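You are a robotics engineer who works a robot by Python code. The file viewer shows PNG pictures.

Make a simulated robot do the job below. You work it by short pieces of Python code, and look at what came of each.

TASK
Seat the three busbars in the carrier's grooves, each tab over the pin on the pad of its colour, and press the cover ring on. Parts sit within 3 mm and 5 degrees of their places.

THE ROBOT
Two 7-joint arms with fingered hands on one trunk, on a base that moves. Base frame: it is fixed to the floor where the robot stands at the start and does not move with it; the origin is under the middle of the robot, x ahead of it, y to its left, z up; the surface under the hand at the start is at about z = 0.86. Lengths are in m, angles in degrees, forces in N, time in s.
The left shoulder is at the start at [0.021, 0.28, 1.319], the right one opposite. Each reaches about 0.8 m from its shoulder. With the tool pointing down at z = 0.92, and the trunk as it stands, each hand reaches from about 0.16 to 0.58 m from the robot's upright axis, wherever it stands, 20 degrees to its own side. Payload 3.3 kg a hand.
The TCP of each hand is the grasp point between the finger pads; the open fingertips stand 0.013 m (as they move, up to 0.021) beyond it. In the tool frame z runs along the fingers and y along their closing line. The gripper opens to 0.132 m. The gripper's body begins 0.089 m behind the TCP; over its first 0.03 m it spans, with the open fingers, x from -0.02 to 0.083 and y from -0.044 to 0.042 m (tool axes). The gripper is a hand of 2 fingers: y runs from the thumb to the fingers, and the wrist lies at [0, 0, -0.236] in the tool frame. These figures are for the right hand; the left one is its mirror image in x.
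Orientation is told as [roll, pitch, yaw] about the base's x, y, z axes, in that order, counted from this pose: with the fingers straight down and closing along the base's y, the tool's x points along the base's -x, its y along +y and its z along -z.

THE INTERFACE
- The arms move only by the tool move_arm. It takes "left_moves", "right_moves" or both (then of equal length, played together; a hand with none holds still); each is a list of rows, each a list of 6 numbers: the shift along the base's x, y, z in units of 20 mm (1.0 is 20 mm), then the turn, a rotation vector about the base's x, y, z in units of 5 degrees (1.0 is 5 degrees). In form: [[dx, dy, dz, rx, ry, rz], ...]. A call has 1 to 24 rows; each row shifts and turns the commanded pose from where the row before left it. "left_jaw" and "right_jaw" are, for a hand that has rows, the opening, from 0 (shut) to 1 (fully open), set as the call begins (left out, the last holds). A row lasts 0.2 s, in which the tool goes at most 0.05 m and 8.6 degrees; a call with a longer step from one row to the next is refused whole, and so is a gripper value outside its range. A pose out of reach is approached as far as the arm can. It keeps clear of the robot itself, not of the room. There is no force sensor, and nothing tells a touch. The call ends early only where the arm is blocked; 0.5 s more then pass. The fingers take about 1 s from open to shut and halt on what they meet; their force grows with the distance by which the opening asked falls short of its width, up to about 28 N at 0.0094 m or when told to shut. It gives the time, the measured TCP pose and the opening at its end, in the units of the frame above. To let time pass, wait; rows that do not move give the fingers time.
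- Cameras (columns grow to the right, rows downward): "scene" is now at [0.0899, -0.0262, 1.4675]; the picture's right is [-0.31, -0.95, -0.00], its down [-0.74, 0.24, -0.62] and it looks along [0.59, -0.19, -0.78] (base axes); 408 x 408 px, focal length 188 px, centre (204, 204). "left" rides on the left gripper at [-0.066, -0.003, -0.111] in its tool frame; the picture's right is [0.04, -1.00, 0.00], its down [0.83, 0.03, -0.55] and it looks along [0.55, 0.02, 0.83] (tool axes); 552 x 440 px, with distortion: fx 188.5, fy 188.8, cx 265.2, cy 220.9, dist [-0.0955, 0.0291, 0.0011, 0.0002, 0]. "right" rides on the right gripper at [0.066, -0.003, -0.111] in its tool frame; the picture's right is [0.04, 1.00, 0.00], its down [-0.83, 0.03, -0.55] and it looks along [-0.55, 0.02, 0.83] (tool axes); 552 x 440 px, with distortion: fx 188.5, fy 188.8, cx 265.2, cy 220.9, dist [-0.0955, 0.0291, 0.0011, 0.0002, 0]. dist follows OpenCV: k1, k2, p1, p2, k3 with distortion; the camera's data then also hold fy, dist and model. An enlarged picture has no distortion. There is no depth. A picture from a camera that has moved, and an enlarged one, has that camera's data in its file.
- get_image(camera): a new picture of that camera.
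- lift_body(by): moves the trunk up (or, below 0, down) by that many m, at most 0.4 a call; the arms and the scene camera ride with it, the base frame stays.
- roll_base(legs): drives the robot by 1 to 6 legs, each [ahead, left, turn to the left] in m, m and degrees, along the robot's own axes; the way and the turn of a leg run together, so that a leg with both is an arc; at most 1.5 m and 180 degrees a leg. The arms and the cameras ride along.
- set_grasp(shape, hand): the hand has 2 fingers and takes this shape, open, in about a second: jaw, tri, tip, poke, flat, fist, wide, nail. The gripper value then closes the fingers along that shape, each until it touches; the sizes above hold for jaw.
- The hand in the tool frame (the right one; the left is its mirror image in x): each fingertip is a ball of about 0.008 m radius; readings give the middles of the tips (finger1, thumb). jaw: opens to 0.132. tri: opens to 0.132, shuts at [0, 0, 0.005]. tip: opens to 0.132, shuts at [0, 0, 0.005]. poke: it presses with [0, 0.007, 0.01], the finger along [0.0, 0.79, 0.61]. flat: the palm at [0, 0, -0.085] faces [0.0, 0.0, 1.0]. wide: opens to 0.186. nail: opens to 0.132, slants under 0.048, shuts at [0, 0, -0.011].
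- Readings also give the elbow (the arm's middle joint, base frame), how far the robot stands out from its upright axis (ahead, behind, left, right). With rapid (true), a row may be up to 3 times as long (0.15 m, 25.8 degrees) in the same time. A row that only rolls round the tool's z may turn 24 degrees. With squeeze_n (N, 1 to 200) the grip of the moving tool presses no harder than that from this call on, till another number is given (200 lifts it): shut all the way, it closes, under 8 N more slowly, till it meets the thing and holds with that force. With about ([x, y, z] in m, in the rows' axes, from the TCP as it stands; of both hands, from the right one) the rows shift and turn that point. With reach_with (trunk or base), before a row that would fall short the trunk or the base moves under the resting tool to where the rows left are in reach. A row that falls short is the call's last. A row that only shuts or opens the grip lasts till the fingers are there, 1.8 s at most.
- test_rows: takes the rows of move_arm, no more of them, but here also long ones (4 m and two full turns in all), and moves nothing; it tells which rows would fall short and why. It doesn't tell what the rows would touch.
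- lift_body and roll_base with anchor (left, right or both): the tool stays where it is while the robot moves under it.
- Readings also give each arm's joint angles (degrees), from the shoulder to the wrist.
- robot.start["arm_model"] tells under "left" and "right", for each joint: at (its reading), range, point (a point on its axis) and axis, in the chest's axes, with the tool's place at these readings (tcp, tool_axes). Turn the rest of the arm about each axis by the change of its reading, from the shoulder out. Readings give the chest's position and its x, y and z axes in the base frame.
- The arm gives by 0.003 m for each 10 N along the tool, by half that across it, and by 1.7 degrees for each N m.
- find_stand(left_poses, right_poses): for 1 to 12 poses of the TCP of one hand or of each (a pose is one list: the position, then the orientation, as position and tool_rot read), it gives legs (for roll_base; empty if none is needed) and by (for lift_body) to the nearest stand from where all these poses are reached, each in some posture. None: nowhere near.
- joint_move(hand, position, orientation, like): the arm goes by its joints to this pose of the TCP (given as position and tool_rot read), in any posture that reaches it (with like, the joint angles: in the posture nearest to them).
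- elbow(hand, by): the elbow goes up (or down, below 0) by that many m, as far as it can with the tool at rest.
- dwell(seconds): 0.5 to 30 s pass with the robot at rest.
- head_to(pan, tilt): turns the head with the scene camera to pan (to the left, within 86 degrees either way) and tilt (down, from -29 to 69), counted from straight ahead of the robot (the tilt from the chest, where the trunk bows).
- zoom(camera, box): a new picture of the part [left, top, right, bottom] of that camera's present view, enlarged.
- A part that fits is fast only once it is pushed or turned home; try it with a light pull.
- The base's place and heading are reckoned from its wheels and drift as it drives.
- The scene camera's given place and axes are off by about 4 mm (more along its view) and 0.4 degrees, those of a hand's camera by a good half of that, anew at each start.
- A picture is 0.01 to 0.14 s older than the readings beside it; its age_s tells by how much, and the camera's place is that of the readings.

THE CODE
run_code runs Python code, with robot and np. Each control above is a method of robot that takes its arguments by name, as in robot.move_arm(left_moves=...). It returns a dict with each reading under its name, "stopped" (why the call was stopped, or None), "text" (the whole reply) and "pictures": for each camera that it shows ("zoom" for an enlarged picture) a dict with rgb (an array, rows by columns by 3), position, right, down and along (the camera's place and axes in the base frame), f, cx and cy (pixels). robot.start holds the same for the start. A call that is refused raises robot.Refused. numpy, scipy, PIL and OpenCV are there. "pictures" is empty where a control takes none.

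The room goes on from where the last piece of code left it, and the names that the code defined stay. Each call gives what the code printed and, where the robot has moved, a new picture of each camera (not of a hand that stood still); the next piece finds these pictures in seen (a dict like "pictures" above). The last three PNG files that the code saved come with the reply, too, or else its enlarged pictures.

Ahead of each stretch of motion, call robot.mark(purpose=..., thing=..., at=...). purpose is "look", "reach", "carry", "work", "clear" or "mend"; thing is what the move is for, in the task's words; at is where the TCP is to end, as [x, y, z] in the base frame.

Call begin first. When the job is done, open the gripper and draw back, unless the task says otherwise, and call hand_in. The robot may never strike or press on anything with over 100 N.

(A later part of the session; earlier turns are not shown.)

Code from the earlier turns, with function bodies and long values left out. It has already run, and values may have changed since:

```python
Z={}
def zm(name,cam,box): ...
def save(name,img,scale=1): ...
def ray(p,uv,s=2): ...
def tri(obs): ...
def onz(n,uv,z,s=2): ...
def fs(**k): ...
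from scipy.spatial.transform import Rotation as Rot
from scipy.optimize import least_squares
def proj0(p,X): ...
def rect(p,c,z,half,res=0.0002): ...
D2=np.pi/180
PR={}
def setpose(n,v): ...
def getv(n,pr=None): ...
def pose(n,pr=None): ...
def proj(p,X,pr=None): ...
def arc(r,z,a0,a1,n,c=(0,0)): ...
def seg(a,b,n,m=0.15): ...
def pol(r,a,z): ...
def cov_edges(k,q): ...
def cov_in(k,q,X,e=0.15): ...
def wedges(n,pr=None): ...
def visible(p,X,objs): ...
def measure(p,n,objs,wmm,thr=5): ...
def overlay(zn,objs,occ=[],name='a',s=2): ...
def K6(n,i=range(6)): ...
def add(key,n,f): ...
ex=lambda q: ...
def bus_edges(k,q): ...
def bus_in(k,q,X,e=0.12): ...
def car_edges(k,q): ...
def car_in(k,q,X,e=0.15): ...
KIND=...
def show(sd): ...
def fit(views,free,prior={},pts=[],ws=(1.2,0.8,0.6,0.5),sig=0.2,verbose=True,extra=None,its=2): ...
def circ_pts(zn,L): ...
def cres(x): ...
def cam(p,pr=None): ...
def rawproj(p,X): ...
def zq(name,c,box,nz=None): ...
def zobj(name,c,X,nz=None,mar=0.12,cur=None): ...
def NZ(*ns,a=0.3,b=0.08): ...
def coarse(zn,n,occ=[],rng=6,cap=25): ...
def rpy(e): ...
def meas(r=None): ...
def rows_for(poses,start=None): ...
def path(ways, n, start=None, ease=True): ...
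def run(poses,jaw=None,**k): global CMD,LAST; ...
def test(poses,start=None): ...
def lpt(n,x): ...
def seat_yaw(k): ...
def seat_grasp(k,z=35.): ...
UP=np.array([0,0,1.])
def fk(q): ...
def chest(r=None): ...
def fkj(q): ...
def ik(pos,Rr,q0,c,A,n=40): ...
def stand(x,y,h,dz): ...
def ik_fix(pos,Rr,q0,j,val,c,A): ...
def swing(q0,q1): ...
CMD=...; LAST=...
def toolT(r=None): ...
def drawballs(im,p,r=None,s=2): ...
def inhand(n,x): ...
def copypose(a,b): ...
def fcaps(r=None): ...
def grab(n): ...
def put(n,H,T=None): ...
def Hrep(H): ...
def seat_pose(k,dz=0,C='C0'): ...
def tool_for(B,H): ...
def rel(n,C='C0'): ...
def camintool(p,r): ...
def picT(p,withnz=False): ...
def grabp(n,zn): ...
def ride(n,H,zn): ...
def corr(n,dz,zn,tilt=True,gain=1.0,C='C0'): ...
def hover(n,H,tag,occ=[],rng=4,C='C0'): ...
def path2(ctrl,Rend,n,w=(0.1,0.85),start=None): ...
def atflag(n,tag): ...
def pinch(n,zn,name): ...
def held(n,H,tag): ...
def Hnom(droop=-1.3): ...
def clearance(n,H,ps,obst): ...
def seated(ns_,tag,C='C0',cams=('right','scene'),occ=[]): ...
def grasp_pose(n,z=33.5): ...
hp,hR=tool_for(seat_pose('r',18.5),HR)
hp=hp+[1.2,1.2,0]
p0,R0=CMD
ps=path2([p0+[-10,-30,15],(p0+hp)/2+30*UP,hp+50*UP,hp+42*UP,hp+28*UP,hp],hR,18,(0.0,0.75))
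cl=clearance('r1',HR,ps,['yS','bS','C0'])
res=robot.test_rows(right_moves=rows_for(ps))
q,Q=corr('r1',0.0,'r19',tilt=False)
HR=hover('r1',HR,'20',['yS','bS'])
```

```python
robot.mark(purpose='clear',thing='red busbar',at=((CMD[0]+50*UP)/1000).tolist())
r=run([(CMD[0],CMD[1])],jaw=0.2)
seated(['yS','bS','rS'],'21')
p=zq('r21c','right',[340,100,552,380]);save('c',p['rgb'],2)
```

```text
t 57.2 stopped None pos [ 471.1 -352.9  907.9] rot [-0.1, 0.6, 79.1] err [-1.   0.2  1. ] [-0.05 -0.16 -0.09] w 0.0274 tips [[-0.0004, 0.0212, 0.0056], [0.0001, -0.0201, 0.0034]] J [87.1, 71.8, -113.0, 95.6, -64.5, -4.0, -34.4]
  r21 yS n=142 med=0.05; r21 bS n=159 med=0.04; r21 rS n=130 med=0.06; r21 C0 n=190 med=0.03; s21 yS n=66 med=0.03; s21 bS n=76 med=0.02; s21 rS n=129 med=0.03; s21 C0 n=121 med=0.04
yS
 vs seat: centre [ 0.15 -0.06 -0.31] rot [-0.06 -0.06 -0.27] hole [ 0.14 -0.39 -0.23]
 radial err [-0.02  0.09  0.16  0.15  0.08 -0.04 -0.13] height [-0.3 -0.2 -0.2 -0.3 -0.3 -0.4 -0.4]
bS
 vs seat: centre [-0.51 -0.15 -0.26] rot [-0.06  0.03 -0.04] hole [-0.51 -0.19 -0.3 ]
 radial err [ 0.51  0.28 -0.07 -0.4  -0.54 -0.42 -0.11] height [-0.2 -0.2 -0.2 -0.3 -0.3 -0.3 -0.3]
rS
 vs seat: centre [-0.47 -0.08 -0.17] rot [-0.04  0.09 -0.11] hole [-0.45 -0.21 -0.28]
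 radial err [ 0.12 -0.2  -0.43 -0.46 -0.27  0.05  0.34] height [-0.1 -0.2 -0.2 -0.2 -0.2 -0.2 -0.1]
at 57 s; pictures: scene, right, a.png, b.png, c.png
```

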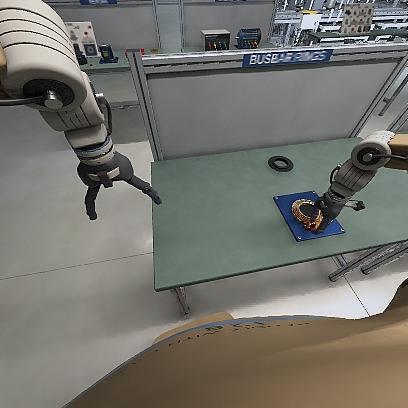

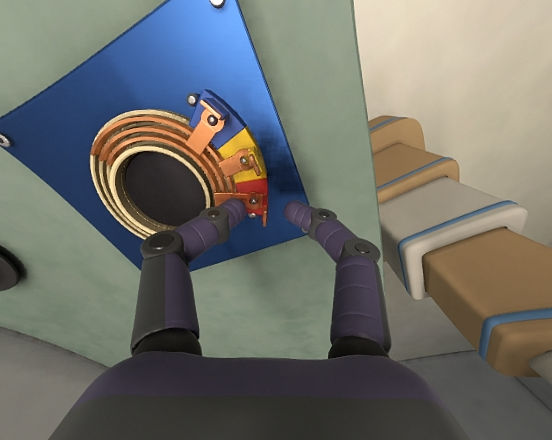

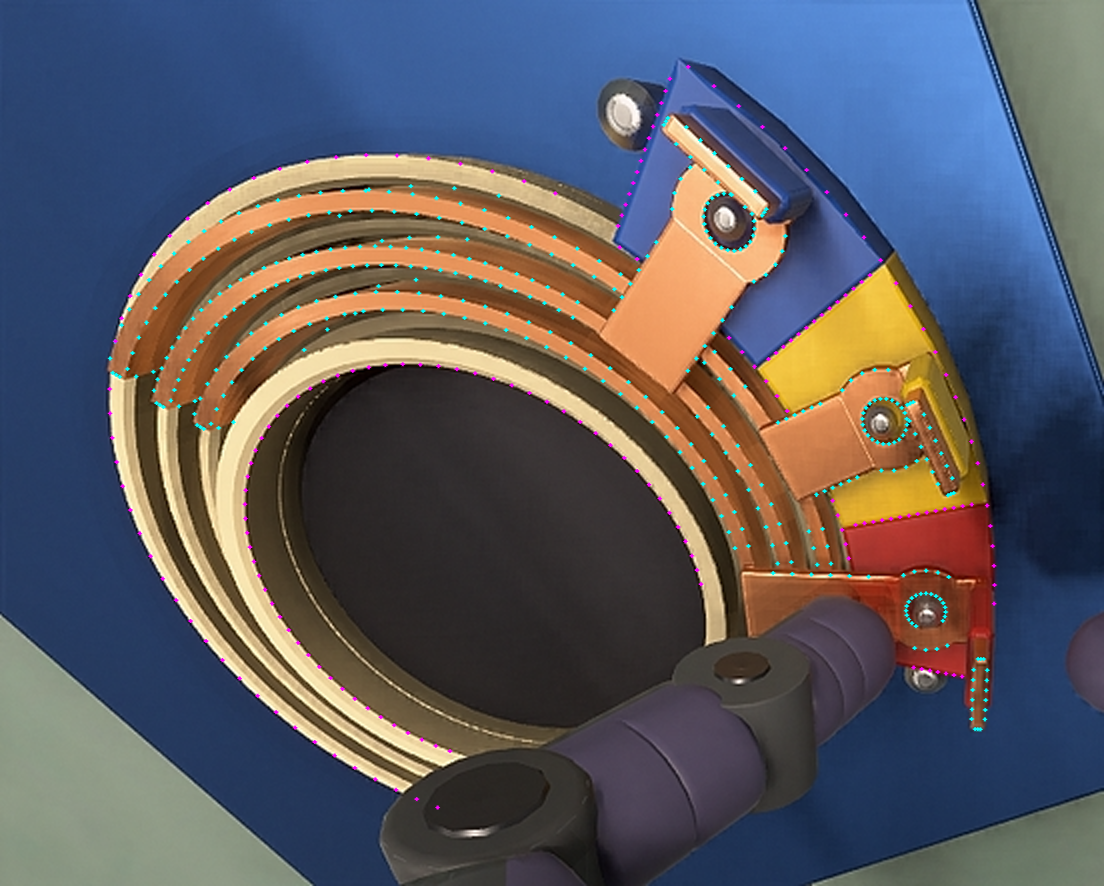

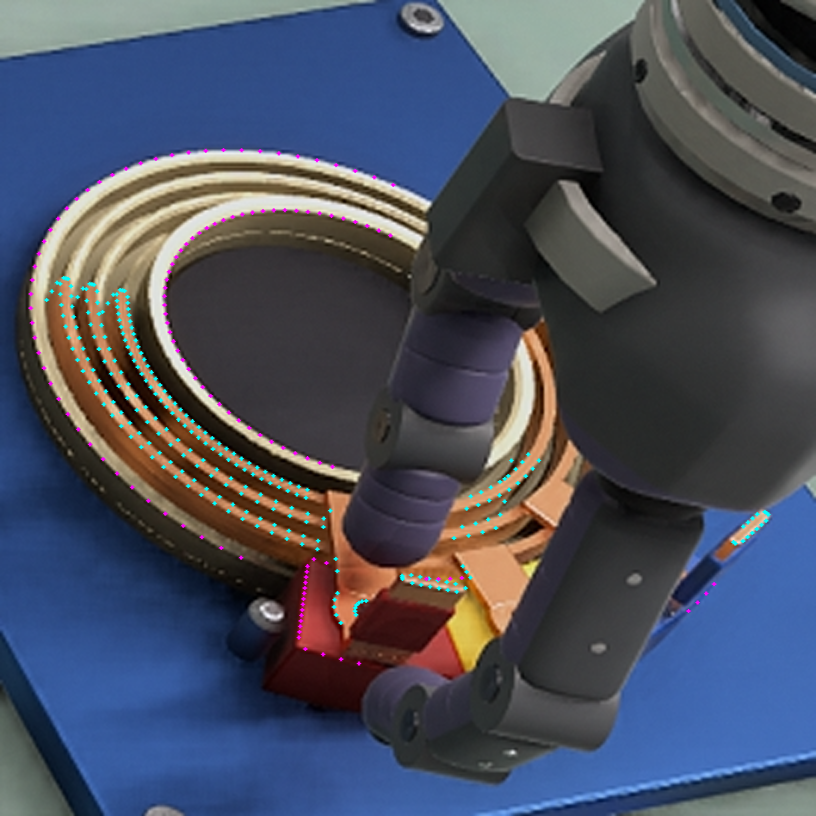

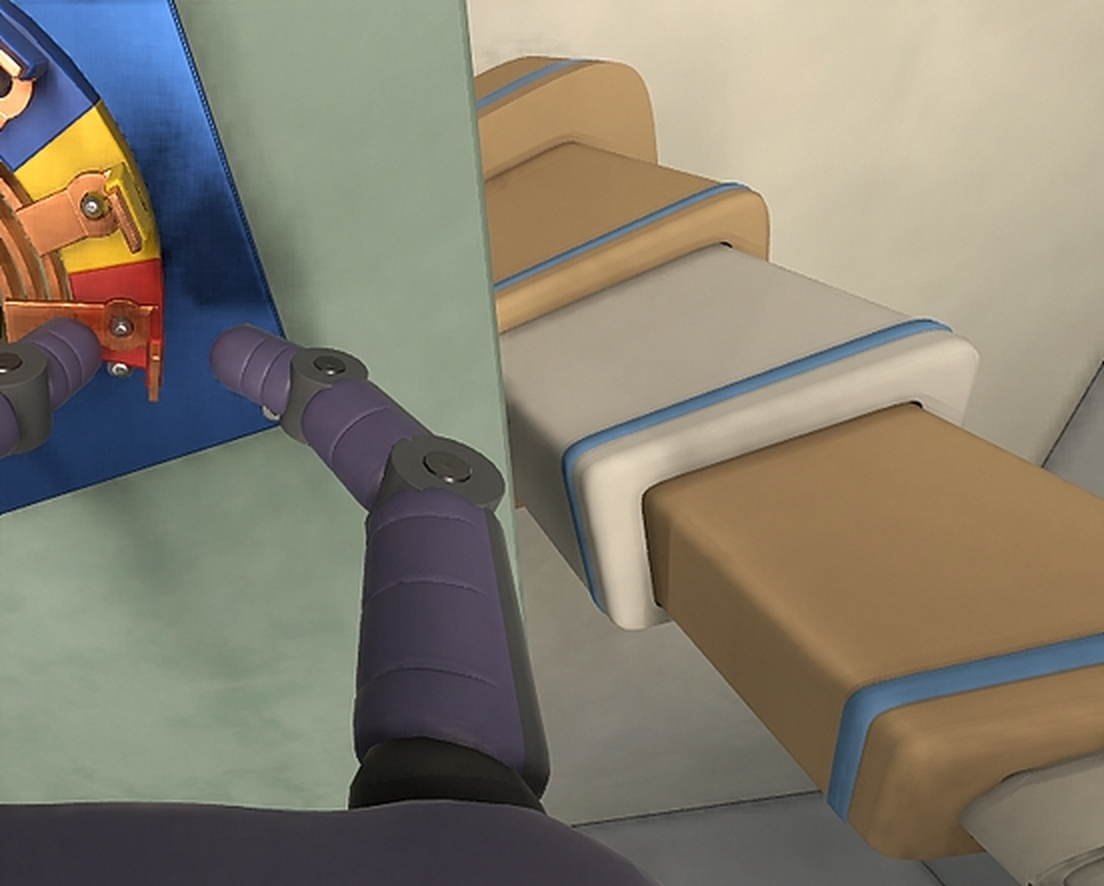

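```python
p=Z['r21c'];Rb=Rot.from_euler('z',21.4,degrees=True).as_matrix()
def colfit(fr,fl,br=None):
    def f(x):
        o=[proj(p,Rb@[x[0],-x[1],x[2]])*2-fr,proj(p,Rb@[x[0],x[1],x[2]])*2-fl]
        if br is not None: o.append(proj(p,Rb@[x[3],-x[1],x[2]])*2-br)
        else: o.append([x[3]])
        return np.concatenate(o)
    r=least_squares(f,[80,60,700,-80]);print(np.round(r.x),np.round(r.fun))
colfit((655,488),(657,605),(920,402))
colfit((855,688),(830,812))
colfit((566,446),(597,604),(950,325))
Z['S1']=dict(robot.get_image(camera='scene')['pictures']['scene']);Z['S1']['cam']='scene'
a=onz('S1',(156,289),0.861,1);b=onz('S1',(400,242),0.861,1);print(a,b)
d=(b-a)[:2];d/=np.linalg.norm(d);nrm=np.array([-d[1],d[0]]);print('edge normal',nrm,np.degrees(np.arctan2(nrm[1],nrm[0])),'dist',a[:2]@nrm)
# cover, from the scene camera
PR['K0.2']=PR['y0.2'];PR['K0.0']=850;PR['K0.1']=-326
q=zobj('s21K','scene','K0',nz='n21s',mar=0.2)
a_,s,e=coarse('s21K','K0',rng=8);print(s,e)
fit([],K6('K0',(0,1)),{},a_,ws=(0,));sd=fit([('s21K',['K0'],[])],K6('K0',(0,1)),{},ws=(1,.7));show(sd)
overlay('s21K',['K0'],name='a');
```

```text
[ 87.  86. 692. -89.] [-5.  2.  7. -1. -0. -1.]
[ 93.  95. 854.   0.] [ 0.  0. -1. -0.  0.]
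[ 125.  118.  657. -133.] [ 1.  9.  3. -1. -2. -7.]
[0.24066329 0.16274035 0.861     ] [ 0.44604544 -0.67249208  0.861     ]
edge normal [0.97107247 0.23878497] 13.814839292407353 dist 0.27256144223052614
[-1.25  0.5 ] 14.062187504996771
  s21K K0 n=176 med=0.29
K0.0 849.55+-0.09; K0.1 -324.54+-0.07
at 57 s; pictures: a.png
```

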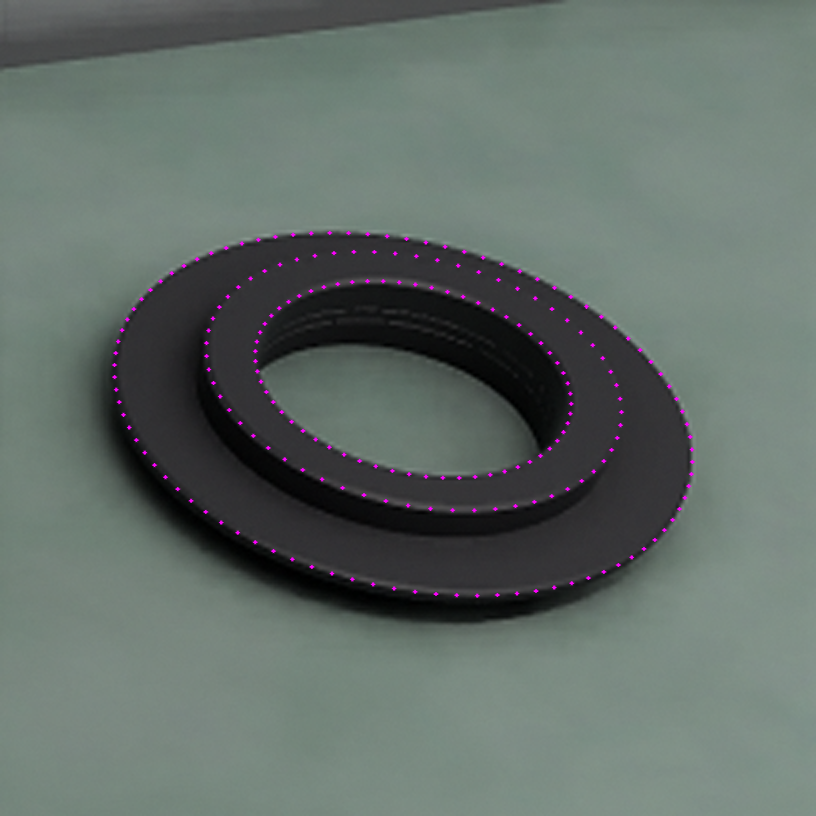

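```python
nu=np.array([0.969,0.247]);nv=np.array([-0.247,0.969])
KP=np.array([849.5,-324.5,885.]);CPp=np.array([550.2,-369.4,905.])
q0=np.array(LAST['right_joint angles']);out=[]
for h in(21.4,30,37,44,51,58):
  for u in(0.08,0.10):
    for v in(-0.12,-0.17,-0.22,-0.27,-0.32):
      for dz in(0,-0.06,-0.12):
        xy=nu*u+nv*v;c,A=stand(xy[0],xy[1],h,dz)
        q2,e2,m2,el2=ik(CPp,rpy([0,0,45]),q0,c,A,60)
        for lean in(0,12):
            d=KP[:2]/1000-(c+A@[0.015,-0.278,0])[:2];az=np.degrees(np.arctan2(d[1],d[0]))
            q1,e1,m1,el=ik(KP,rpy([0,-lean,az]),q2,c,A,60)
            out.append((round(m1 if e1<1 else -e1),round(m2 if e2<1 else -e2),h,u,v,dz,lean,np.round(q1).astype(int).tolist(),np.round(q2).astype(int).tolist()))
for lean in(0,12):
    print('lean',lean)
    for o in sorted([o for o in out if o[6]==lean],key=lambda o:-min(o[0],o[1]))[:10]: print(o)
```

```text
lean 0
(22, 17, 58, 0.08, -0.12, 0, 0, [65, 68, -125, 24, -46, 45, 48], [59, 124, -121, 127, -32, -15, 3])
(21, 15, 51, 0.1, -0.12, 0, 0, [71, 61, -126, 25, -52, 40, 41], [82, 122, -122, 129, -56, -20, 6])
(25, 15, 58, 0.1, -0.12, 0, 0, [58, 75, -98, 32, -59, 28, 36], [52, 123, -123, 129, -23, -17, 1])
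(12, 11, 44, 0.1, -0.17, 0, 0, [76, 44, -135, 22, -51, 43, 42], [80, 98, -117, 133, -60, -23, 28])
(17, 11, 51, 0.08, -0.17, 0, 0, [74, 54, -130, 23, -51, 42, 42], [81, 109, -120, 133, -57, -23, 21])
(19, 10, 58, 0.08, -0.12, -0.06, 0, [82, 73, -126, 26, -65, 37, 32], [43, 132, -104, 134, -32, -8, 7])
(27, 10, 58, 0.08, -0.17, 0, 0, [74, 72, -120, 39, -53, 30, 43], [76, 122, -123, 134, -49, -23, 13])
(24, 8, 44, 0.1, -0.32, 0, 0, [80, 33, -123, 31, -60, 27, 34], [88, 55, -125, 136, -64, -26, 74])
(27, 8, 51, 0.1, -0.17, 0, 0, [77, 63, -120, 40, -56, 26, 40], [80, 111, -122, 136, -55, -26, 21])
(27, 8, 58, 0.1, -0.17, 0, 0, [68, 79, -105, 50, -57, 19, 43], [65, 121, -124, 136, -38, -26, 12])
lean 12
(29, 20, 44, 0.08, -0.12, 0, 12, [77, 60, -118, 41, -47, 16, 42], [82, 105, -116, 124, -59, -17, 13])
(23, 19, 30, 0.1, -0.22, 0, 12, [79, 25, -124, 25, -49, 23, 36], [91, 60, -123, 125, -62, -18, 45])
(24, 19, 30, 0.1, -0.27, 0, 12, [79, 21, -123, 26, -51, 21, 35], [91, 48, -123, 125, -62, -17, 57])
(19, 22, 30, 0.1, -0.32, 0, 12, [79, 14, -128, 23, -49, 24, 36], [92, 37, -123, 122, -61, -15, 66])
(25, 19, 37, 0.08, -0.17, 0, 12, [78, 41, -122, 30, -48, 21, 39], [91, 83, -122, 125, -63, -18, 30])
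(25, 19, 37, 0.08, -0.32, 0, 12, [81, 29, -122, 38, -49, 15, 39], [91, 47, -124, 125, -62, -18, 66])
(31, 19, 37, 0.1, -0.12, 0, 12, [76, 49, -111, 34, -53, 13, 34], [78, 95, -111, 125, -61, -17, 17])
(25, 18, 51, 0.08, -0.12, 0, 12, [80, 74, -122, 54, -44, 12, 49], [85, 120, -121, 126, -59, -18, 6])
(26, 17, 37, 0.08, -0.22, 0, 12, [80, 39, -121, 37, -49, 16, 39], [90, 71, -123, 127, -63, -19, 43])
(25, 17, 37, 0.08, -0.27, 0, 12, [81, 35, -122, 40, -49, 15, 40], [91, 59, -124, 127, -62, -19, 56])
at 57 s; pictures: none, as the robot has not moved
```

```python
out=[]
for h in(38,41,44,47):
  for u in(0.095,0.105):
    for v in(-0.22,-0.26,-0.30,-0.34):
        xy=nu*u+nv*v;c,A=stand(xy[0],xy[1],h,0)
        q2,e2,m2,el2=ik(CPp,rpy([0,0,15]),q0,c,A,80)
        q1,e1,m1,el=ik(KP,rpy([0,0,15]),q2,c,A,80)
        print(h,u,v,round(m1 if e1<1 else -e1),round(m2 if e2<1 else -e2),np.round(q1).astype(int).tolist(),np.round(q2).astype(int).tolist(),np.round(el2,2))
```

```text
38 0.095 -0.22 -55 13 [77, 28, -147, 18, -32, 56, 53] [89, 74, -123, 131, -63, -22, 75] [ 0.59 -0.55  1.3 ]
38 0.095 -0.26 -45 12 [78, 24, -147, 19, -36, 54, 54] [89, 63, -124, 132, -63, -22, 86] [ 0.62 -0.54  1.3 ]
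38 0.095 -0.3 -52 14 [79, 20, -147, 19, -36, 53, 58] [90, 52, -124, 130, -63, -21, 96] [ 0.64 -0.52  1.3 ]
38 0.095 -0.34 -74 16 [79, 16, -147, 19, -33, 55, 66] [91, 42, -124, 128, -62, -19, 103] [ 0.66 -0.51  1.3 ]
38 0.105 -0.22 0 11 [78, 30, -147, 21, -43, 49, 43] [88, 74, -123, 133, -63, -24, 77] [ 0.59 -0.54  1.3 ]
38 0.105 -0.26 2 10 [79, 26, -145, 22, -46, 46, 44] [89, 63, -124, 134, -63, -24, 88] [ 0.63 -0.53  1.3 ]
38 0.105 -0.3 1 12 [80, 21, -146, 22, -46, 46, 49] [90, 52, -124, 132, -63, -23, 98] [ 0.65 -0.52  1.3 ]
38 0.105 -0.34 -18 14 [80, 16, -147, 21, -43, 49, 56] [90, 42, -124, 130, -62, -21, 106] [ 0.67 -0.5   1.3 ]
41 0.095 -0.22 3 10 [78, 34, -144, 21, -45, 48, 40] [88, 79, -123, 134, -63, -24, 75] [ 0.59 -0.55  1.3 ]
41 0.095 -0.26 6 10 [79, 30, -141, 22, -49, 45, 41] [88, 68, -124, 134, -63, -25, 87] [ 0.63 -0.53  1.3 ]
41 0.095 -0.3 5 11 [79, 26, -142, 22, -49, 44, 45] [89, 57, -124, 133, -63, -24, 97] [ 0.65 -0.52  1.3 ]
41 0.095 -0.34 1 13 [80, 21, -146, 22, -46, 46, 52] [90, 46, -124, 131, -63, -22, 105] [ 0.67 -0.5   1.3 ]
41 0.105 -0.22 14 8 [78, 36, -133, 23, -55, 39, 30] [86, 79, -123, 136, -63, -26, 76] [ 0.6  -0.54  1.3 ]
41 0.105 -0.26 18 8 [79, 32, -129, 24, -58, 35, 32] [87, 68, -124, 136, -64, -26, 89] [ 0.64 -0.53  1.3 ]
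41 0.105 -0.3 18 9 [79, 28, -129, 24, -58, 34, 36] [89, 56, -125, 135, -64, -25, 99] [ 0.66 -0.51  1.3 ]
41 0.105 -0.34 13 11 [80, 23, -134, 24, -56, 37, 43] [90, 45, -125, 133, -63, -23, 108] [ 0.68 -0.5   1.3 ]
44 0.095 -0.22 17 8 [78, 40, -130, 24, -55, 38, 28] [86, 85, -122, 136, -63, -26, 74] [ 0.59 -0.55  1.3 ]
44 0.095 -0.26 21 7 [78, 37, -126, 25, -59, 33, 30] [87, 73, -123, 137, -63, -27, 87] [ 0.63 -0.53  1.3 ]
44 0.095 -0.3 21 8 [79, 33, -126, 26, -60, 32, 34] [88, 61, -124, 136, -64, -26, 98] [ 0.66 -0.52  1.3 ]
44 0.095 -0.34 18 10 [79, 27, -129, 24, -58, 34, 39] [89, 50, -125, 134, -63, -24, 107] [ 0.68 -0.5   1.3 ]
44 0.105 -0.22 25 6 [79, 45, -122, 33, -59, 28, 27] [84, 85, -122, 138, -62, -28, 75] [ 0.6  -0.54  1.3 ]
44 0.105 -0.26 25 5 [81, 43, -122, 37, -59, 25, 33] [86, 73, -124, 139, -64, -28, 89] [ 0.64 -0.53  1.29]
44 0.105 -0.3 25 6 [82, 38, -122, 38, -59, 24, 37] [87, 60, -125, 138, -64, -28, 101] [ 0.67 -0.51  1.29]
44 0.105 -0.34 24 8 [81, 33, -123, 35, -60, 25, 41] [89, 49, -125, 136, -64, -26, 110] [ 0.69 -0.49  1.3 ]
47 0.095 -0.22 25 6 [78, 49, -120, 32, -59, 27, 25] [78, 90, -117, 138, -61, -27, 72] [ 0.59 -0.55  1.3 ]
47 0.095 -0.26 25 5 [81, 47, -122, 39, -58, 25, 33] [85, 78, -123, 139, -63, -29, 86] [ 0.64 -0.53  1.3 ]
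47 0.095 -0.3 25 5 [82, 43, -122, 40, -59, 24, 38] [87, 66, -124, 139, -64, -28, 99] [ 0.67 -0.51  1.29]
47 0.095 -0.34 25 7 [82, 38, -122, 38, -59, 24, 41] [88, 54, -125, 137, -64, -27, 109] [ 0.69 -0.49  1.3 ]
47 0.105 -0.22 25 5 [80, 54, -118, 42, -59, 22, 28] [77, 90, -117, 139, -61, -29, 73] [ 0.6  -0.54  1.3 ]
47 0.105 -0.26 25 3 [83, 51, -122, 47, -57, 21, 36] [84, 78, -123, 141, -63, -31, 88] [ 0.65 -0.53  1.29]
47 0.105 -0.3 25 4 [84, 47, -122, 48, -58, 20, 41] [86, 65, -125, 140, -64, -30, 101] [ 0.68 -0.51  1.29]
47 0.105 -0.34 25 6 [84, 41, -122, 47, -58, 20, 45] [88, 53, -125, 138, -64, -28, 112] [ 0.7  -0.48  1.29]
at 57 s; pictures: none, as the robot has not moved
```

```python
r=run(path([(CMD[0]+65*UP,CMD[1])],5))
x0,y0_,h0=LAST['robot x, y, heading'];tgt=nu*0.10+nv*(-0.32);th=(44-h0)*D2
Vm=np.array([[np.sin(th),-(1-np.cos(th))],[1-np.cos(th),np.sin(th)]])/th
R2=np.array([[np.cos(h0*D2),-np.sin(h0*D2)],[np.sin(h0*D2),np.cos(h0*D2)]])
leg=np.linalg.solve(R2@Vm,tgt-[x0,y0_]);print(tgt,leg)
if r['stopped'] is None and meas()[0][2]>965:
    robot.mark(purpose='reach',thing='cover ring',at=(KP/1000).tolist())
    before=LAST
    r=robot.roll_base(legs=[[float(leg[0]),float(leg[1]),float(44-h0)]]);LAST=r;print(r['text'])
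    print('u,v',np.array(r['robot x, y, heading'][:2])@nu,np.array(r['robot x, y, heading'][:2])@nv)
```

```text
t 59.3 stopped None pos [ 473.1 -353.6  972.9] rot [-0.1, 0.6, 79.1] err [ 1.  -0.5  1. ] [-0.05 -0.16 -0.09] w 0.0272 tips [[-0.0004, 0.0212, 0.0056], [0.0001, -0.0201, 0.0034]] J [96.2, 75.4, -107.7, 101.0, -78.3, -1.3, -32.4]
[ 0.17594 -0.28538] [-0.00500903 -0.33764249]
clock: 62.1
left_position: [0.4278, 0.0359, 1.119]
left_tool_rot: [0.2, 0.2, 43.0]
left_gripper_width: 0.1323
left_shape: jaw
left_fingertips: [[-0.0001, 0.0748, 0.0043], [0.0009, -0.0748, 0.0045]]
left_joint angles: [121.8, -3.3, -116.6, 81.4, -66.5, 35.2, -95.4]
left_elbow: [0.2126, 0.0733, 1.4626]
right_position: [0.7459, -0.4408, 0.9727]
right_tool_rot: [0.0, 0.5, 100.8]
right_gripper_width: 0.0272
right_shape: jaw
right_fingertips: [[-0.0004, 0.0212, 0.0056], [0.0001, -0.0201, 0.0034]]
right_joint angles: [96.1, 75.3, -107.7, 101.0, -78.2, -1.4, -32.3]
right_elbow: [0.6461, -0.6088, 1.3198]
trunk travel left (down, up): [-0.603, 0.157]
robot x, y, heading: [0.1764, -0.285, 43.1]
stands out: [0.496, 0.292, 0.335, 0.622]
chest position: [0.1828, -0.2858, 1.3211]
chest axes: [[0.7304, 0.683, -0.0081], [-0.683, 0.7304, 0.0028], [0.0078, 0.0035, 1.0]]
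head pan, tilt: [-18.2, 51.1]
u,v 0.10053659999999999 -0.31973579999999996
at 62 s; pictures: scene, right, left
```

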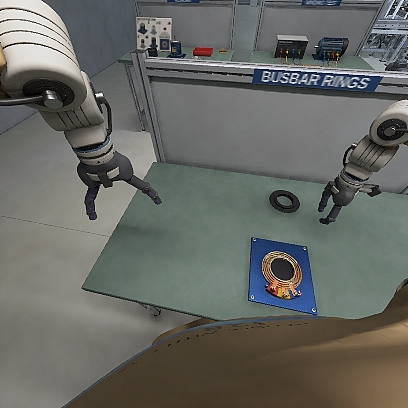

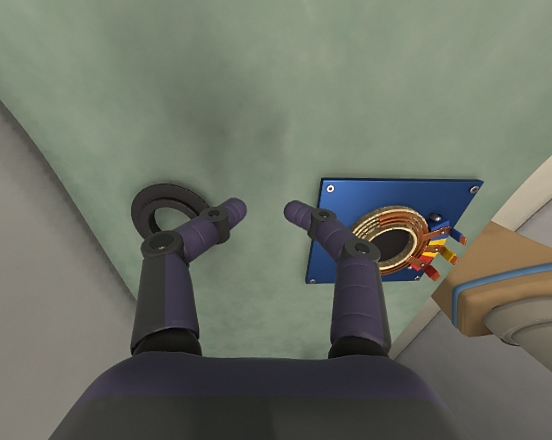

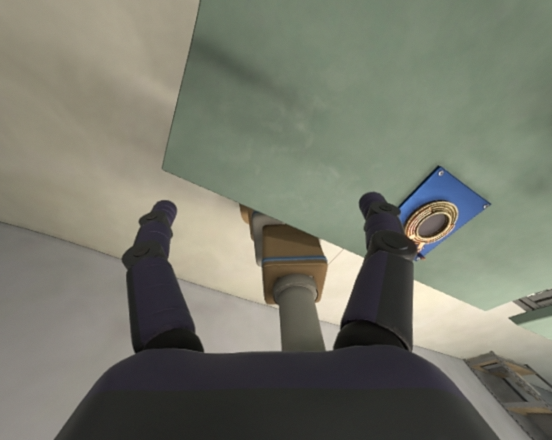

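```python
CMD=[meas()[0],rpy([-0.05,0.5,100.8])]
copypose('C0','C1');copypose('K0','K1')
for k in'ybr': copypose(k+'S',k+'U')
for c in('scene','right'):
    for n in('C1','K1'):
        p=zobj(f'{c[0]}22{n}',c,n,nz='n22'+c[0],cur=seen[c],mar=0.2)
        if c=='right': p['caps']=fcaps()[:-1]
p=zobj('l22C1','left','C1',nz='n22l',cur=seen['left'],mar=0.2)
overlay('s22C1',['C1'],name='a');overlay('s22K1',['K1'],name='b');overlay('r22K1',['K1'],name='c');
```

```text
at 62 s; pictures: a.png, b.png, c.png
```

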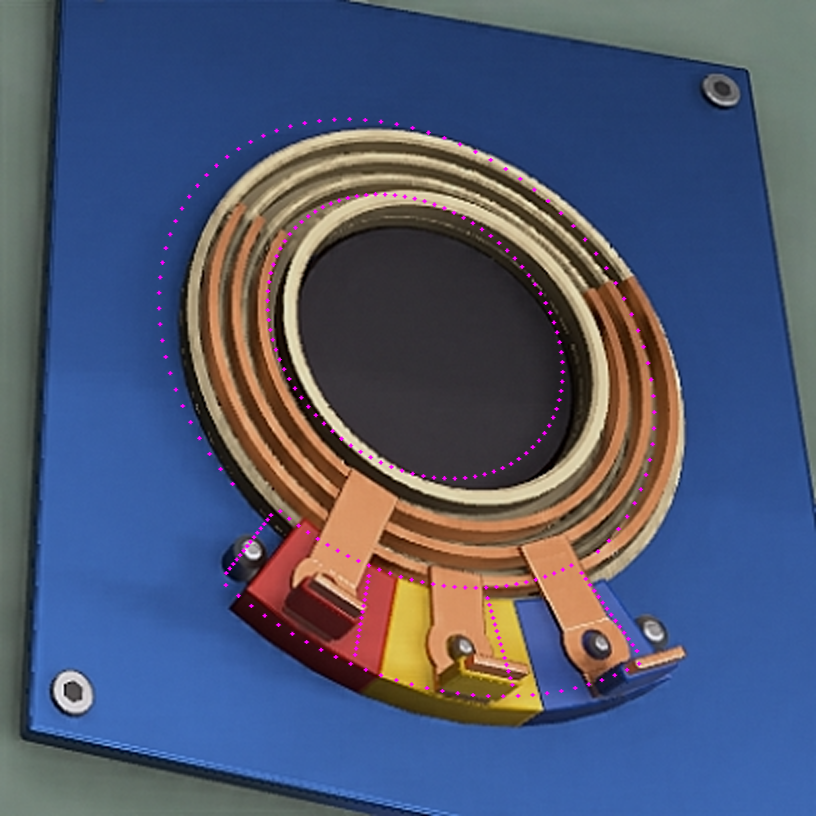

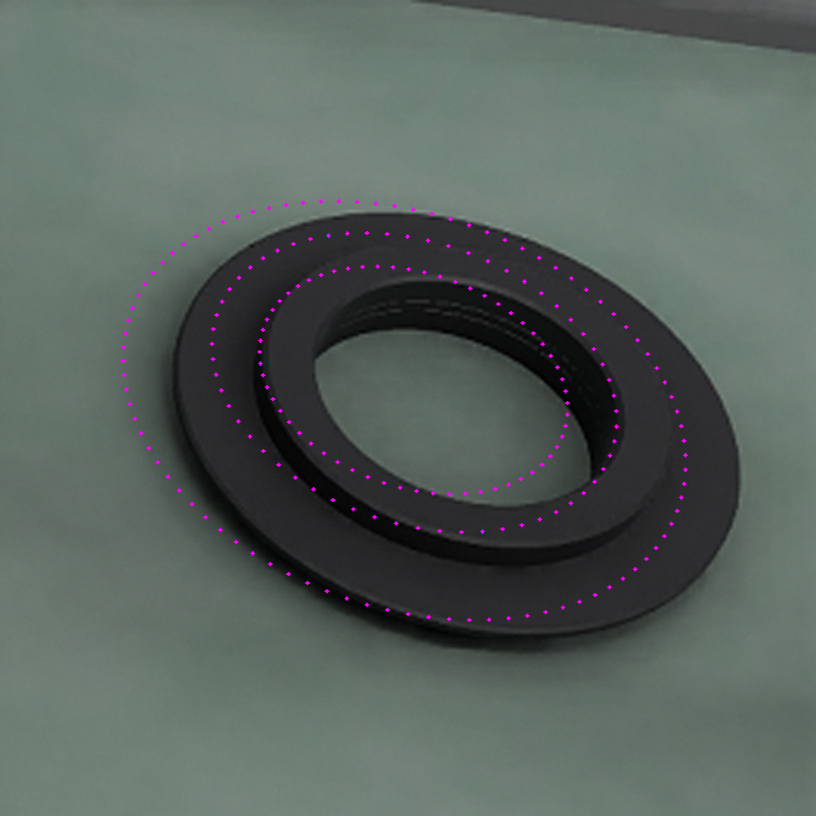

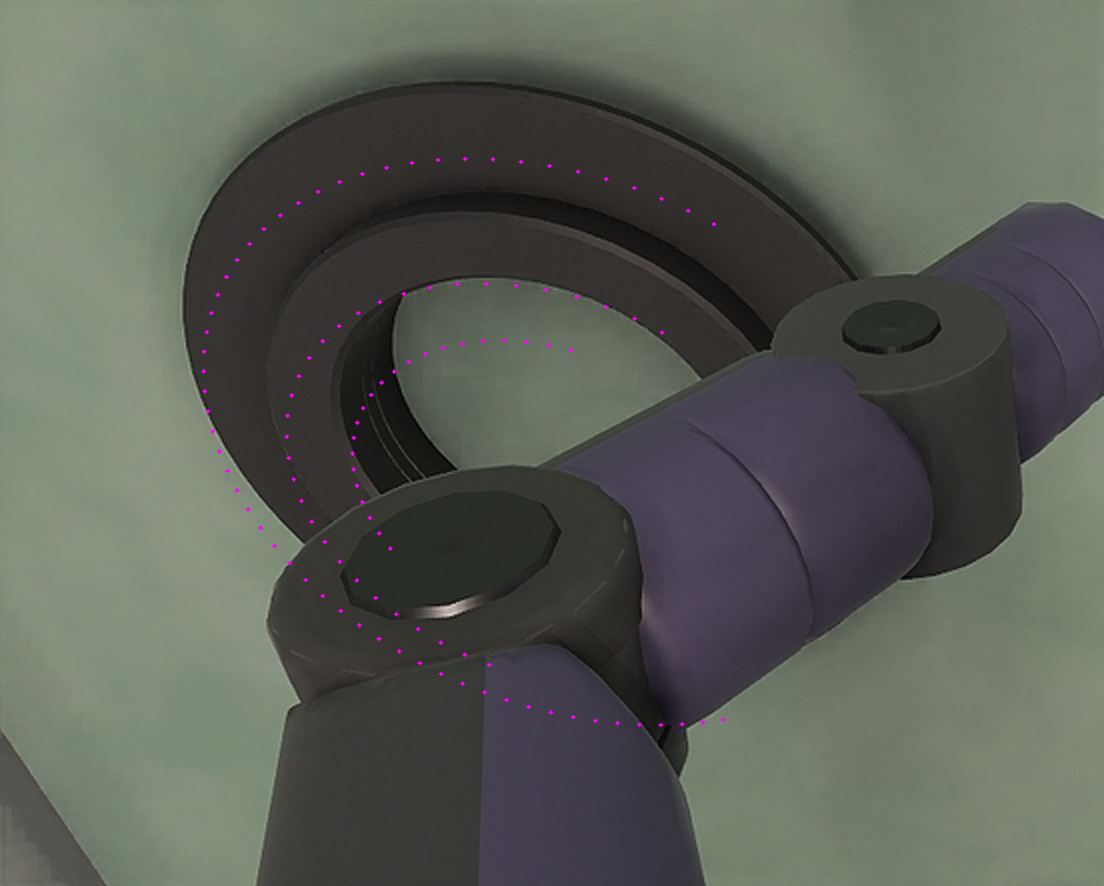

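```python
Rc,tc=pose('C0');REL={}
for k in'ybr':
    Rn,tn=pose(k+'S');REL[k]=(Rc.T@Rn,Rc.T@(tn-tc))
_X,_T=car_edges('C',PR);Xs=[_X];Ts=[_T]
for k in'ybr':
    X,T=bus_edges(k,PR);m=X[:,2]>12;Xs.append(X[m]@REL[k][0].T+REL[k][1]);Ts.append(T[m]@REL[k][0].T)
AX,ATn=np.vstack(Xs),np.vstack(Ts)
def asm_in(k,q,X):
    m=car_in('C',q,X)
    for b in'ybr': m|=bus_in(b,q,(X-REL[b][1])@REL[b][0])
    return m
KIND['A']=(lambda k,q:(AX,ATn),asm_in)
PR.update(cch=0.7,cfb=6.5,ci2=33.2,ci=33.0,cc=44,cf=61,cz=17.8,cfz=9.7)
def cov_edges(k,q):
    c=q['cch'];E=[arc(q['ci'],q['cz']-c,0,355,72),arc(q['cc'],q['cz']-c,0,355,72),arc(q['cc']+.05,q['cfz'],0,355,72),arc(q['cf'],q['cfz']-c,0,357,120),arc(q['cf'],q['cfb'],0,356,90),arc(q['ci2'],0,0,355,72)]
    return np.concatenate([e[0] for e in E]),np.concatenate([e[1] for e in E])
def cov_in(k,q,X,e=0.1):
    x,y,z=X[...,0],X[...,1],X[...,2];r=np.hypot(x,y);c=q['cch']
    return (r>np.where(z>3,q['ci'],q['ci2'])+e)&(((r<q['cc']-e)&(z<q['cz']-c-e)&(z>q['cfb']))|((r<q['cf']-e)&(z<q['cfz']-c-e)&(z>q['cfb']+e))|((r<35.5)&(z>0)&(z<q['cfz'])))|((abs(r-38.5)<4)&(z>q['cfb'])&(z<q['cz']))|((r>40)&(r<59.5)&(z>q['cfb']+e)&(z<q['cfz']-0.1))
KIND['K']=(cov_edges,cov_in)
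copypose('C0','A1')
pp=[]
for zn in('s22C1','r22C1','l22C1'):
    a,s,e=coarse(zn,'A1',rng=12);pp+=a;print(zn,np.round(s,1),round(float(e),1))
pr=NZ('n22s','n22r','n22l',a=.6,b=.12)
fit([],K6('A1',(0,1,5))+list(pr),pr,pp,ws=(0,))
VV=[(z,['A1'],[]) for z in('s22C1','r22C1','l22C1')]
sd=fit(VV,K6('A1',(0,1,2,5))+list(pr),{**pr,'A1.2':(PR['C0.2'],1)},ws=(1.2,.8,.5));show({k:v for k,v in sd.items() if k[0]=='A'})
pp=[]
for zn in('s22K1','r22K1'):
    a,s,e=coarse(zn,'K1',rng=16);pp+=a;print(zn,np.round(s,1),round(float(e),1))
fit([],K6('K1',(0,1)),{},pp,ws=(0,))
setpose('K9',getv('K0'));pp=[]
for zn in('s_cov','r_cov'):
    a,s,e=coarse(zn,'K9',rng=6);pp+=a;print(zn,np.round(s,1),round(float(e),1))
fit([],K6('K9',(0,1)),{},pp,ws=(0,))
VK=[('s22K1',['K1'],[]),('r22K1',['K1'],[]),('s21K',['K0'],[]),('s_cov',['K9'],[]),('r_cov',['K9'],[])]
for z,_,_ in VK:
    Z[z]['nz0']=Z[z].get('nz');nzn='nk'+z;setpose(nzn,getv(Z[z]['nz0']));Z[z]['nz']=nzn
pr={f'nk{z}.{i}':(PR[f'nk{z}.{i}'],0.7) for z,_,_ in VK for i in range(3)}
PR['K1.2']=PR['A1.2']-(PR['C0.2']-PR['y0.2'])
KD=['ci','cc','cf','cz','cfz','cfb','ci2']
sd=fit(VK,K6('K1',(0,1))+K6('K0',(0,1))+K6('K9',(0,1))+KD+list(pr),pr,ws=(1.3,1.,.7,.5));show({k:v for k,v in sd.items() if k[0]!='n'})
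overlay('s22C1',['A1'],name='a');overlay('s22K1',['K1'],name='b');overlay('r22K1',['K1'],name='c');
```

```text
s22C1 [7.2 3. ] 22.8
r22C1 [ 3.7 -5. ] 13.5
l22C1 [2. 2.] 17.5
  s22C1 A1 n=830 med=0.07; r22C1 A1 n=561 med=0.14; l22C1 A1 n=648 med=0.11
A1.0 550.56+-0.46; A1.1 -376.06+-0.42; A1.2 882.21+-0.43; A1.5 193.81+-0.06
s22K1 [10.8  2.8] 12.8
r22K1 [ -4.  -11.8] 7.1
s_cov [-0.2 -0.8] 14.3
r_cov [-0.5  0.2] 14.2
  s22K1 K1 n=314 med=0.06; r22K1 K1 n=159 med=0.06; s21K K0 n=324 med=0.08; s_cov K9 n=311 med=0.08; r_cov K9 n=330 med=0.07
K1.0 851.80+-0.56; K1.1 -335.47+-0.51; K0.0 850.38+-0.92; K0.1 -324.82+-0.75; K9.0 850.56+-0.68; K9.1 -324.81+-0.51; ci 32.40+-0.04; cc 43.82+-0.04; cf 61.00+-0.04; cz 17.50+-0.14; cfz 9.80+-0.14; cfb 6.98+-0.16; ci2 32.49+-0.13
at 62 s; pictures: a.png, b.png, c.png
```

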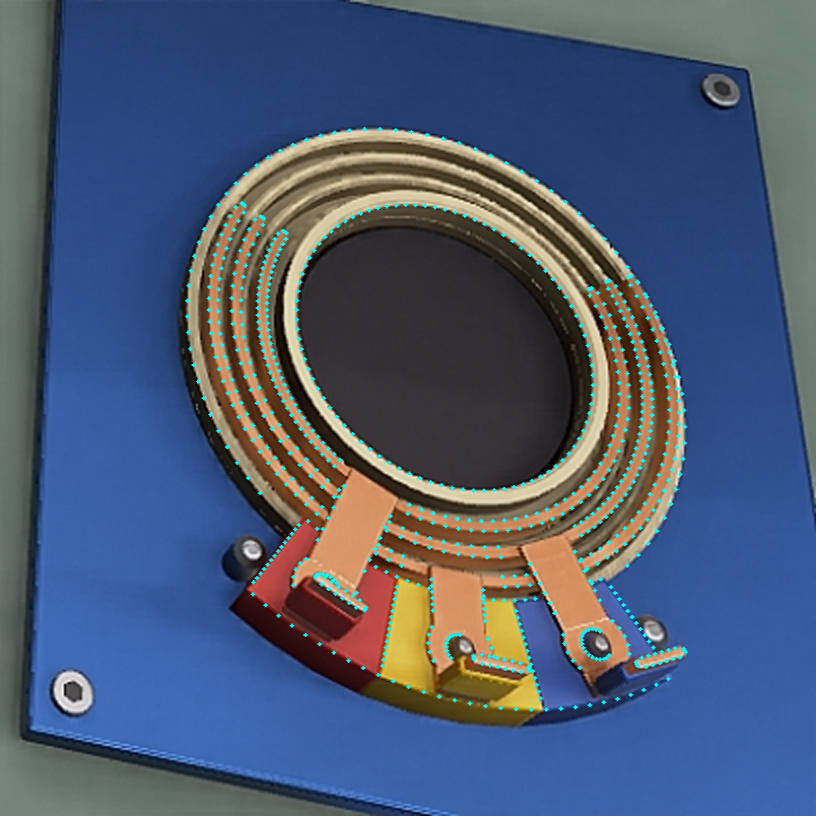

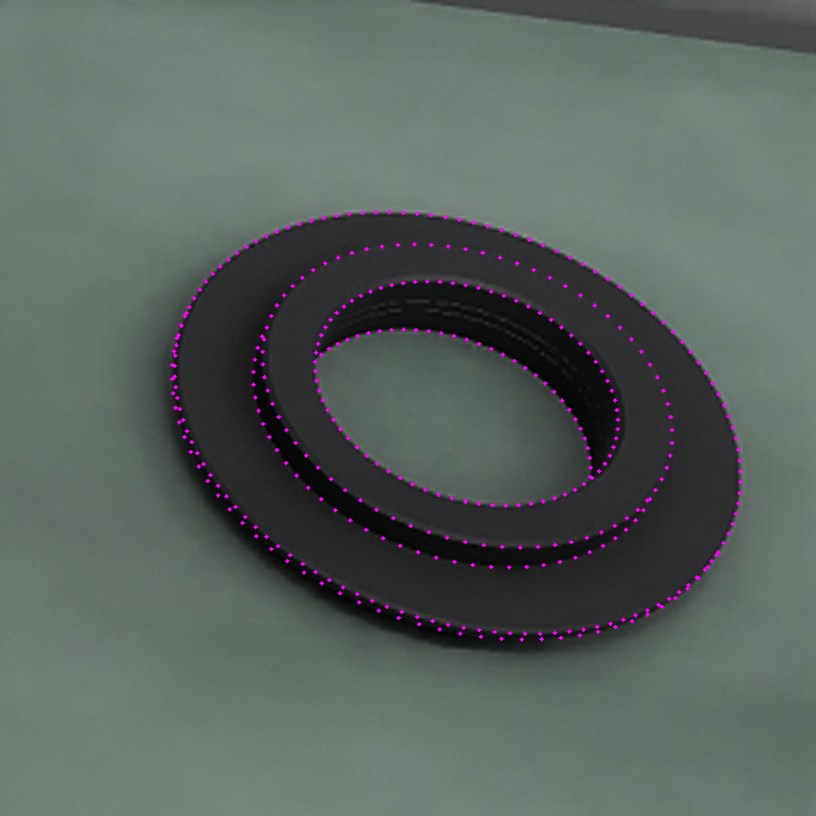

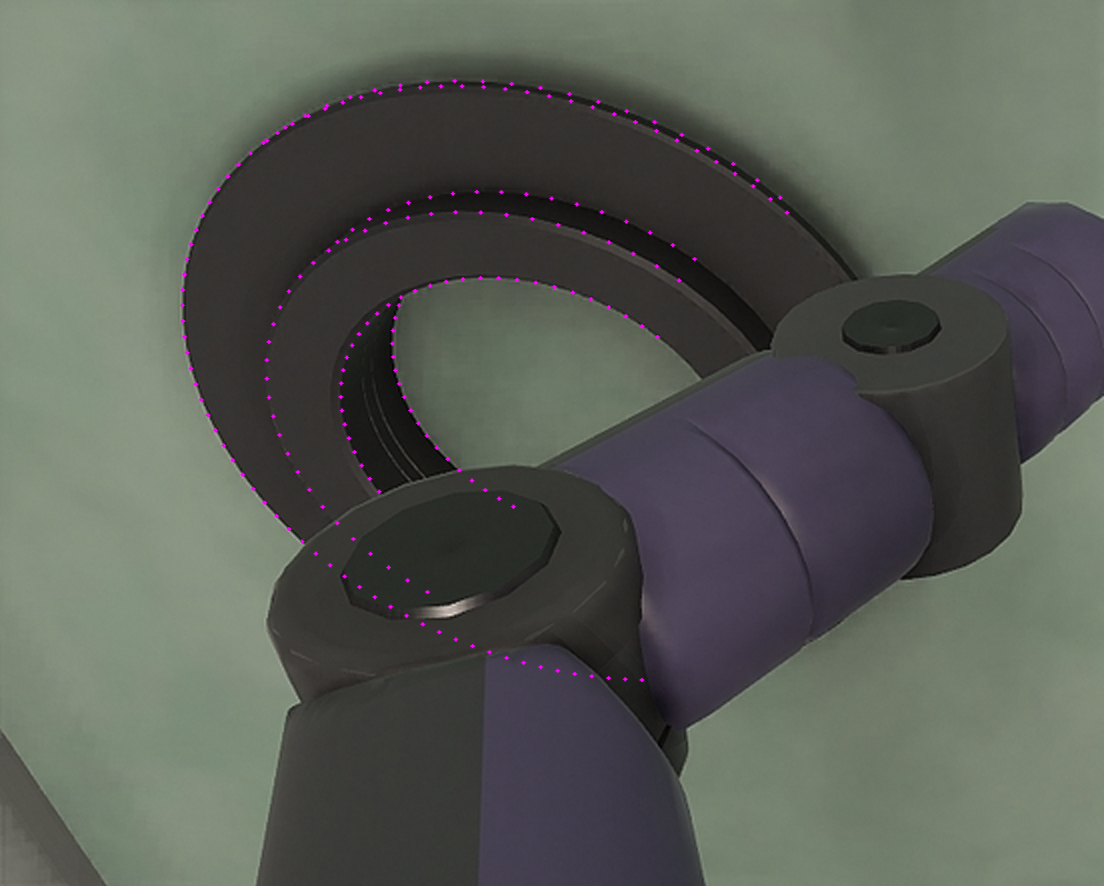

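```python
G=rpy([0,0,18]);g=np.array([PR['K1.0'],PR['K1.1'],PR['K1.2']+25.5]);p0,R0=CMD;print(g)
ps=path2([(p0+g)/2*[1,1,0]+[0,0,965],g+60*UP,g+35*UP,g],G,16,(0,0.8))
res=robot.test_rows(right_moves=rows_for(ps));print(res['text'])
cp=np.array([PR['A1.0'],PR['A1.1'],PR['A1.2']+8.3-7+22.8]);print(cp)
res2=robot.test_rows(right_moves=rows_for([ps[5],ps[10],(g-3*UP,G),(g+50*UP,G),((g+cp)/2+55*UP,G),(cp+45*UP,G),(cp,G),(cp-10*UP,G)]));print(res2['text'])
```

```text
[ 851.79946103 -335.47415267  886.95763929]
max step 18.1 mm 7.8 deg
every row is in reach
right fingertips at the last pose, as now bent (base frame): [[0.845, -0.316, 0.881], [0.858, -0.356, 0.882]]
[ 550.56016429 -376.06159286  906.31352208]
every row is in reach
right fingertips at the last pose, as now bent (base frame): [[0.544, -0.357, 0.89], [0.557, -0.397, 0.891]]
at 62 s; pictures: scene
```

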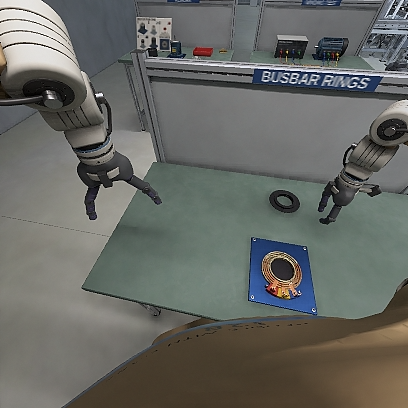

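```python
print([np.round(q-g).tolist() for q,_ in ps])
robot.mark(purpose='reach',thing='cover ring',at=((g-3*UP)/1000).tolist())
r=run(ps,jaw=0.78)
def fcapsw(r=None):
    r=r or LAST;R,p=toolT(r);out=[]
    for tip,s in zip(np.array(r['right_fingertips'])*1000,(1,-1)):
        j=tip+[0,s*4,-22];k=np.array([0,s*52,-42.]);b=np.array([0,s*32,-90.])
        out+=[(R@tip+p,R@j+p,11),(R@(j+[5,0,0])+p,R@(j-[5,0,0])+p,13.),(R@j+p,R@k+p,13.),(R@(k+[5,0,0])+p,R@(k-[5,0,0])+p,15.),(R@k+p,R@b+p,15.)]
    out.append((p+R@[0,0,-115.],p+R@[0,0,-400.],45.))
    return out
p=zobj('r23','right','K1',nz='n23r',mar=0.1);p['caps']=fcapsw()[:-1]
a,s,e=coarse('r23','K1',rng=5);print(s,e)
fit([],K6('n23r'),NZ('n23r',a=1,b=.1),a,ws=(0,))
fit([('r23',['K1'],[])],K6('n23r'),NZ('n23r',a=1.5,b=.25),ws=(.9,.6,.5))
HK=grabp('K1','r23');print('cover origin in tool',np.round(HK[1],2),'axis',np.round(HK[0][:,2],4),np.round(getv('n23r'),2))
im=overlay('r23',['K1'],name=None);save('a',im)
p=zobj('s23','scene','K1',nz='n23s',mar=0.2);save('b',p['rgb'],2)
```

```text
[[-98.0, -98.0, 85.0], [-88.0, -88.0, 83.0], [-77.0, -76.0, 80.0], [-64.0, -64.0, 77.0], [-52.0, -52.0, 73.0], [-40.0, -40.0, 68.0], [-29.0, -29.0, 62.0], [-20.0, -20.0, 56.0], [-13.0, -13.0, 49.0], [-7.0, -7.0, 42.0], [-4.0, -4.0, 34.0], [-2.0, -2.0, 26.0], [-1.0, -1.0, 18.0], [-0.0, -0.0, 11.0], [-0.0, -0.0, 5.0], [0.0, 0.0, 0.0]]
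t 65.8 stopped None pos [ 853.6 -335.   885.4] rot [-0.1, 0.3, 18.1] err [ 1.8  0.5 -1.6] [-0.19  0.25  0.1 ] w 0.1014 tips [[-0.0004, 0.0606, 0.0049], [0.0001, -0.0601, 0.0047]] J [77.5, 29.0, -118.5, 19.8, -65.2, 27.4, 24.8]
[0.25 0.75] 12.781215724763737
  r23 K1 n=297 med=0.05
cover origin in tool [ 0.89 -1.94 23.79] axis [ 0.0054  0.0019 -1.    ] [-0.27 -0.82  0.91  0.04 -0.06 -0.03]
at 66 s; pictures: scene, right, a.png, b.png
```

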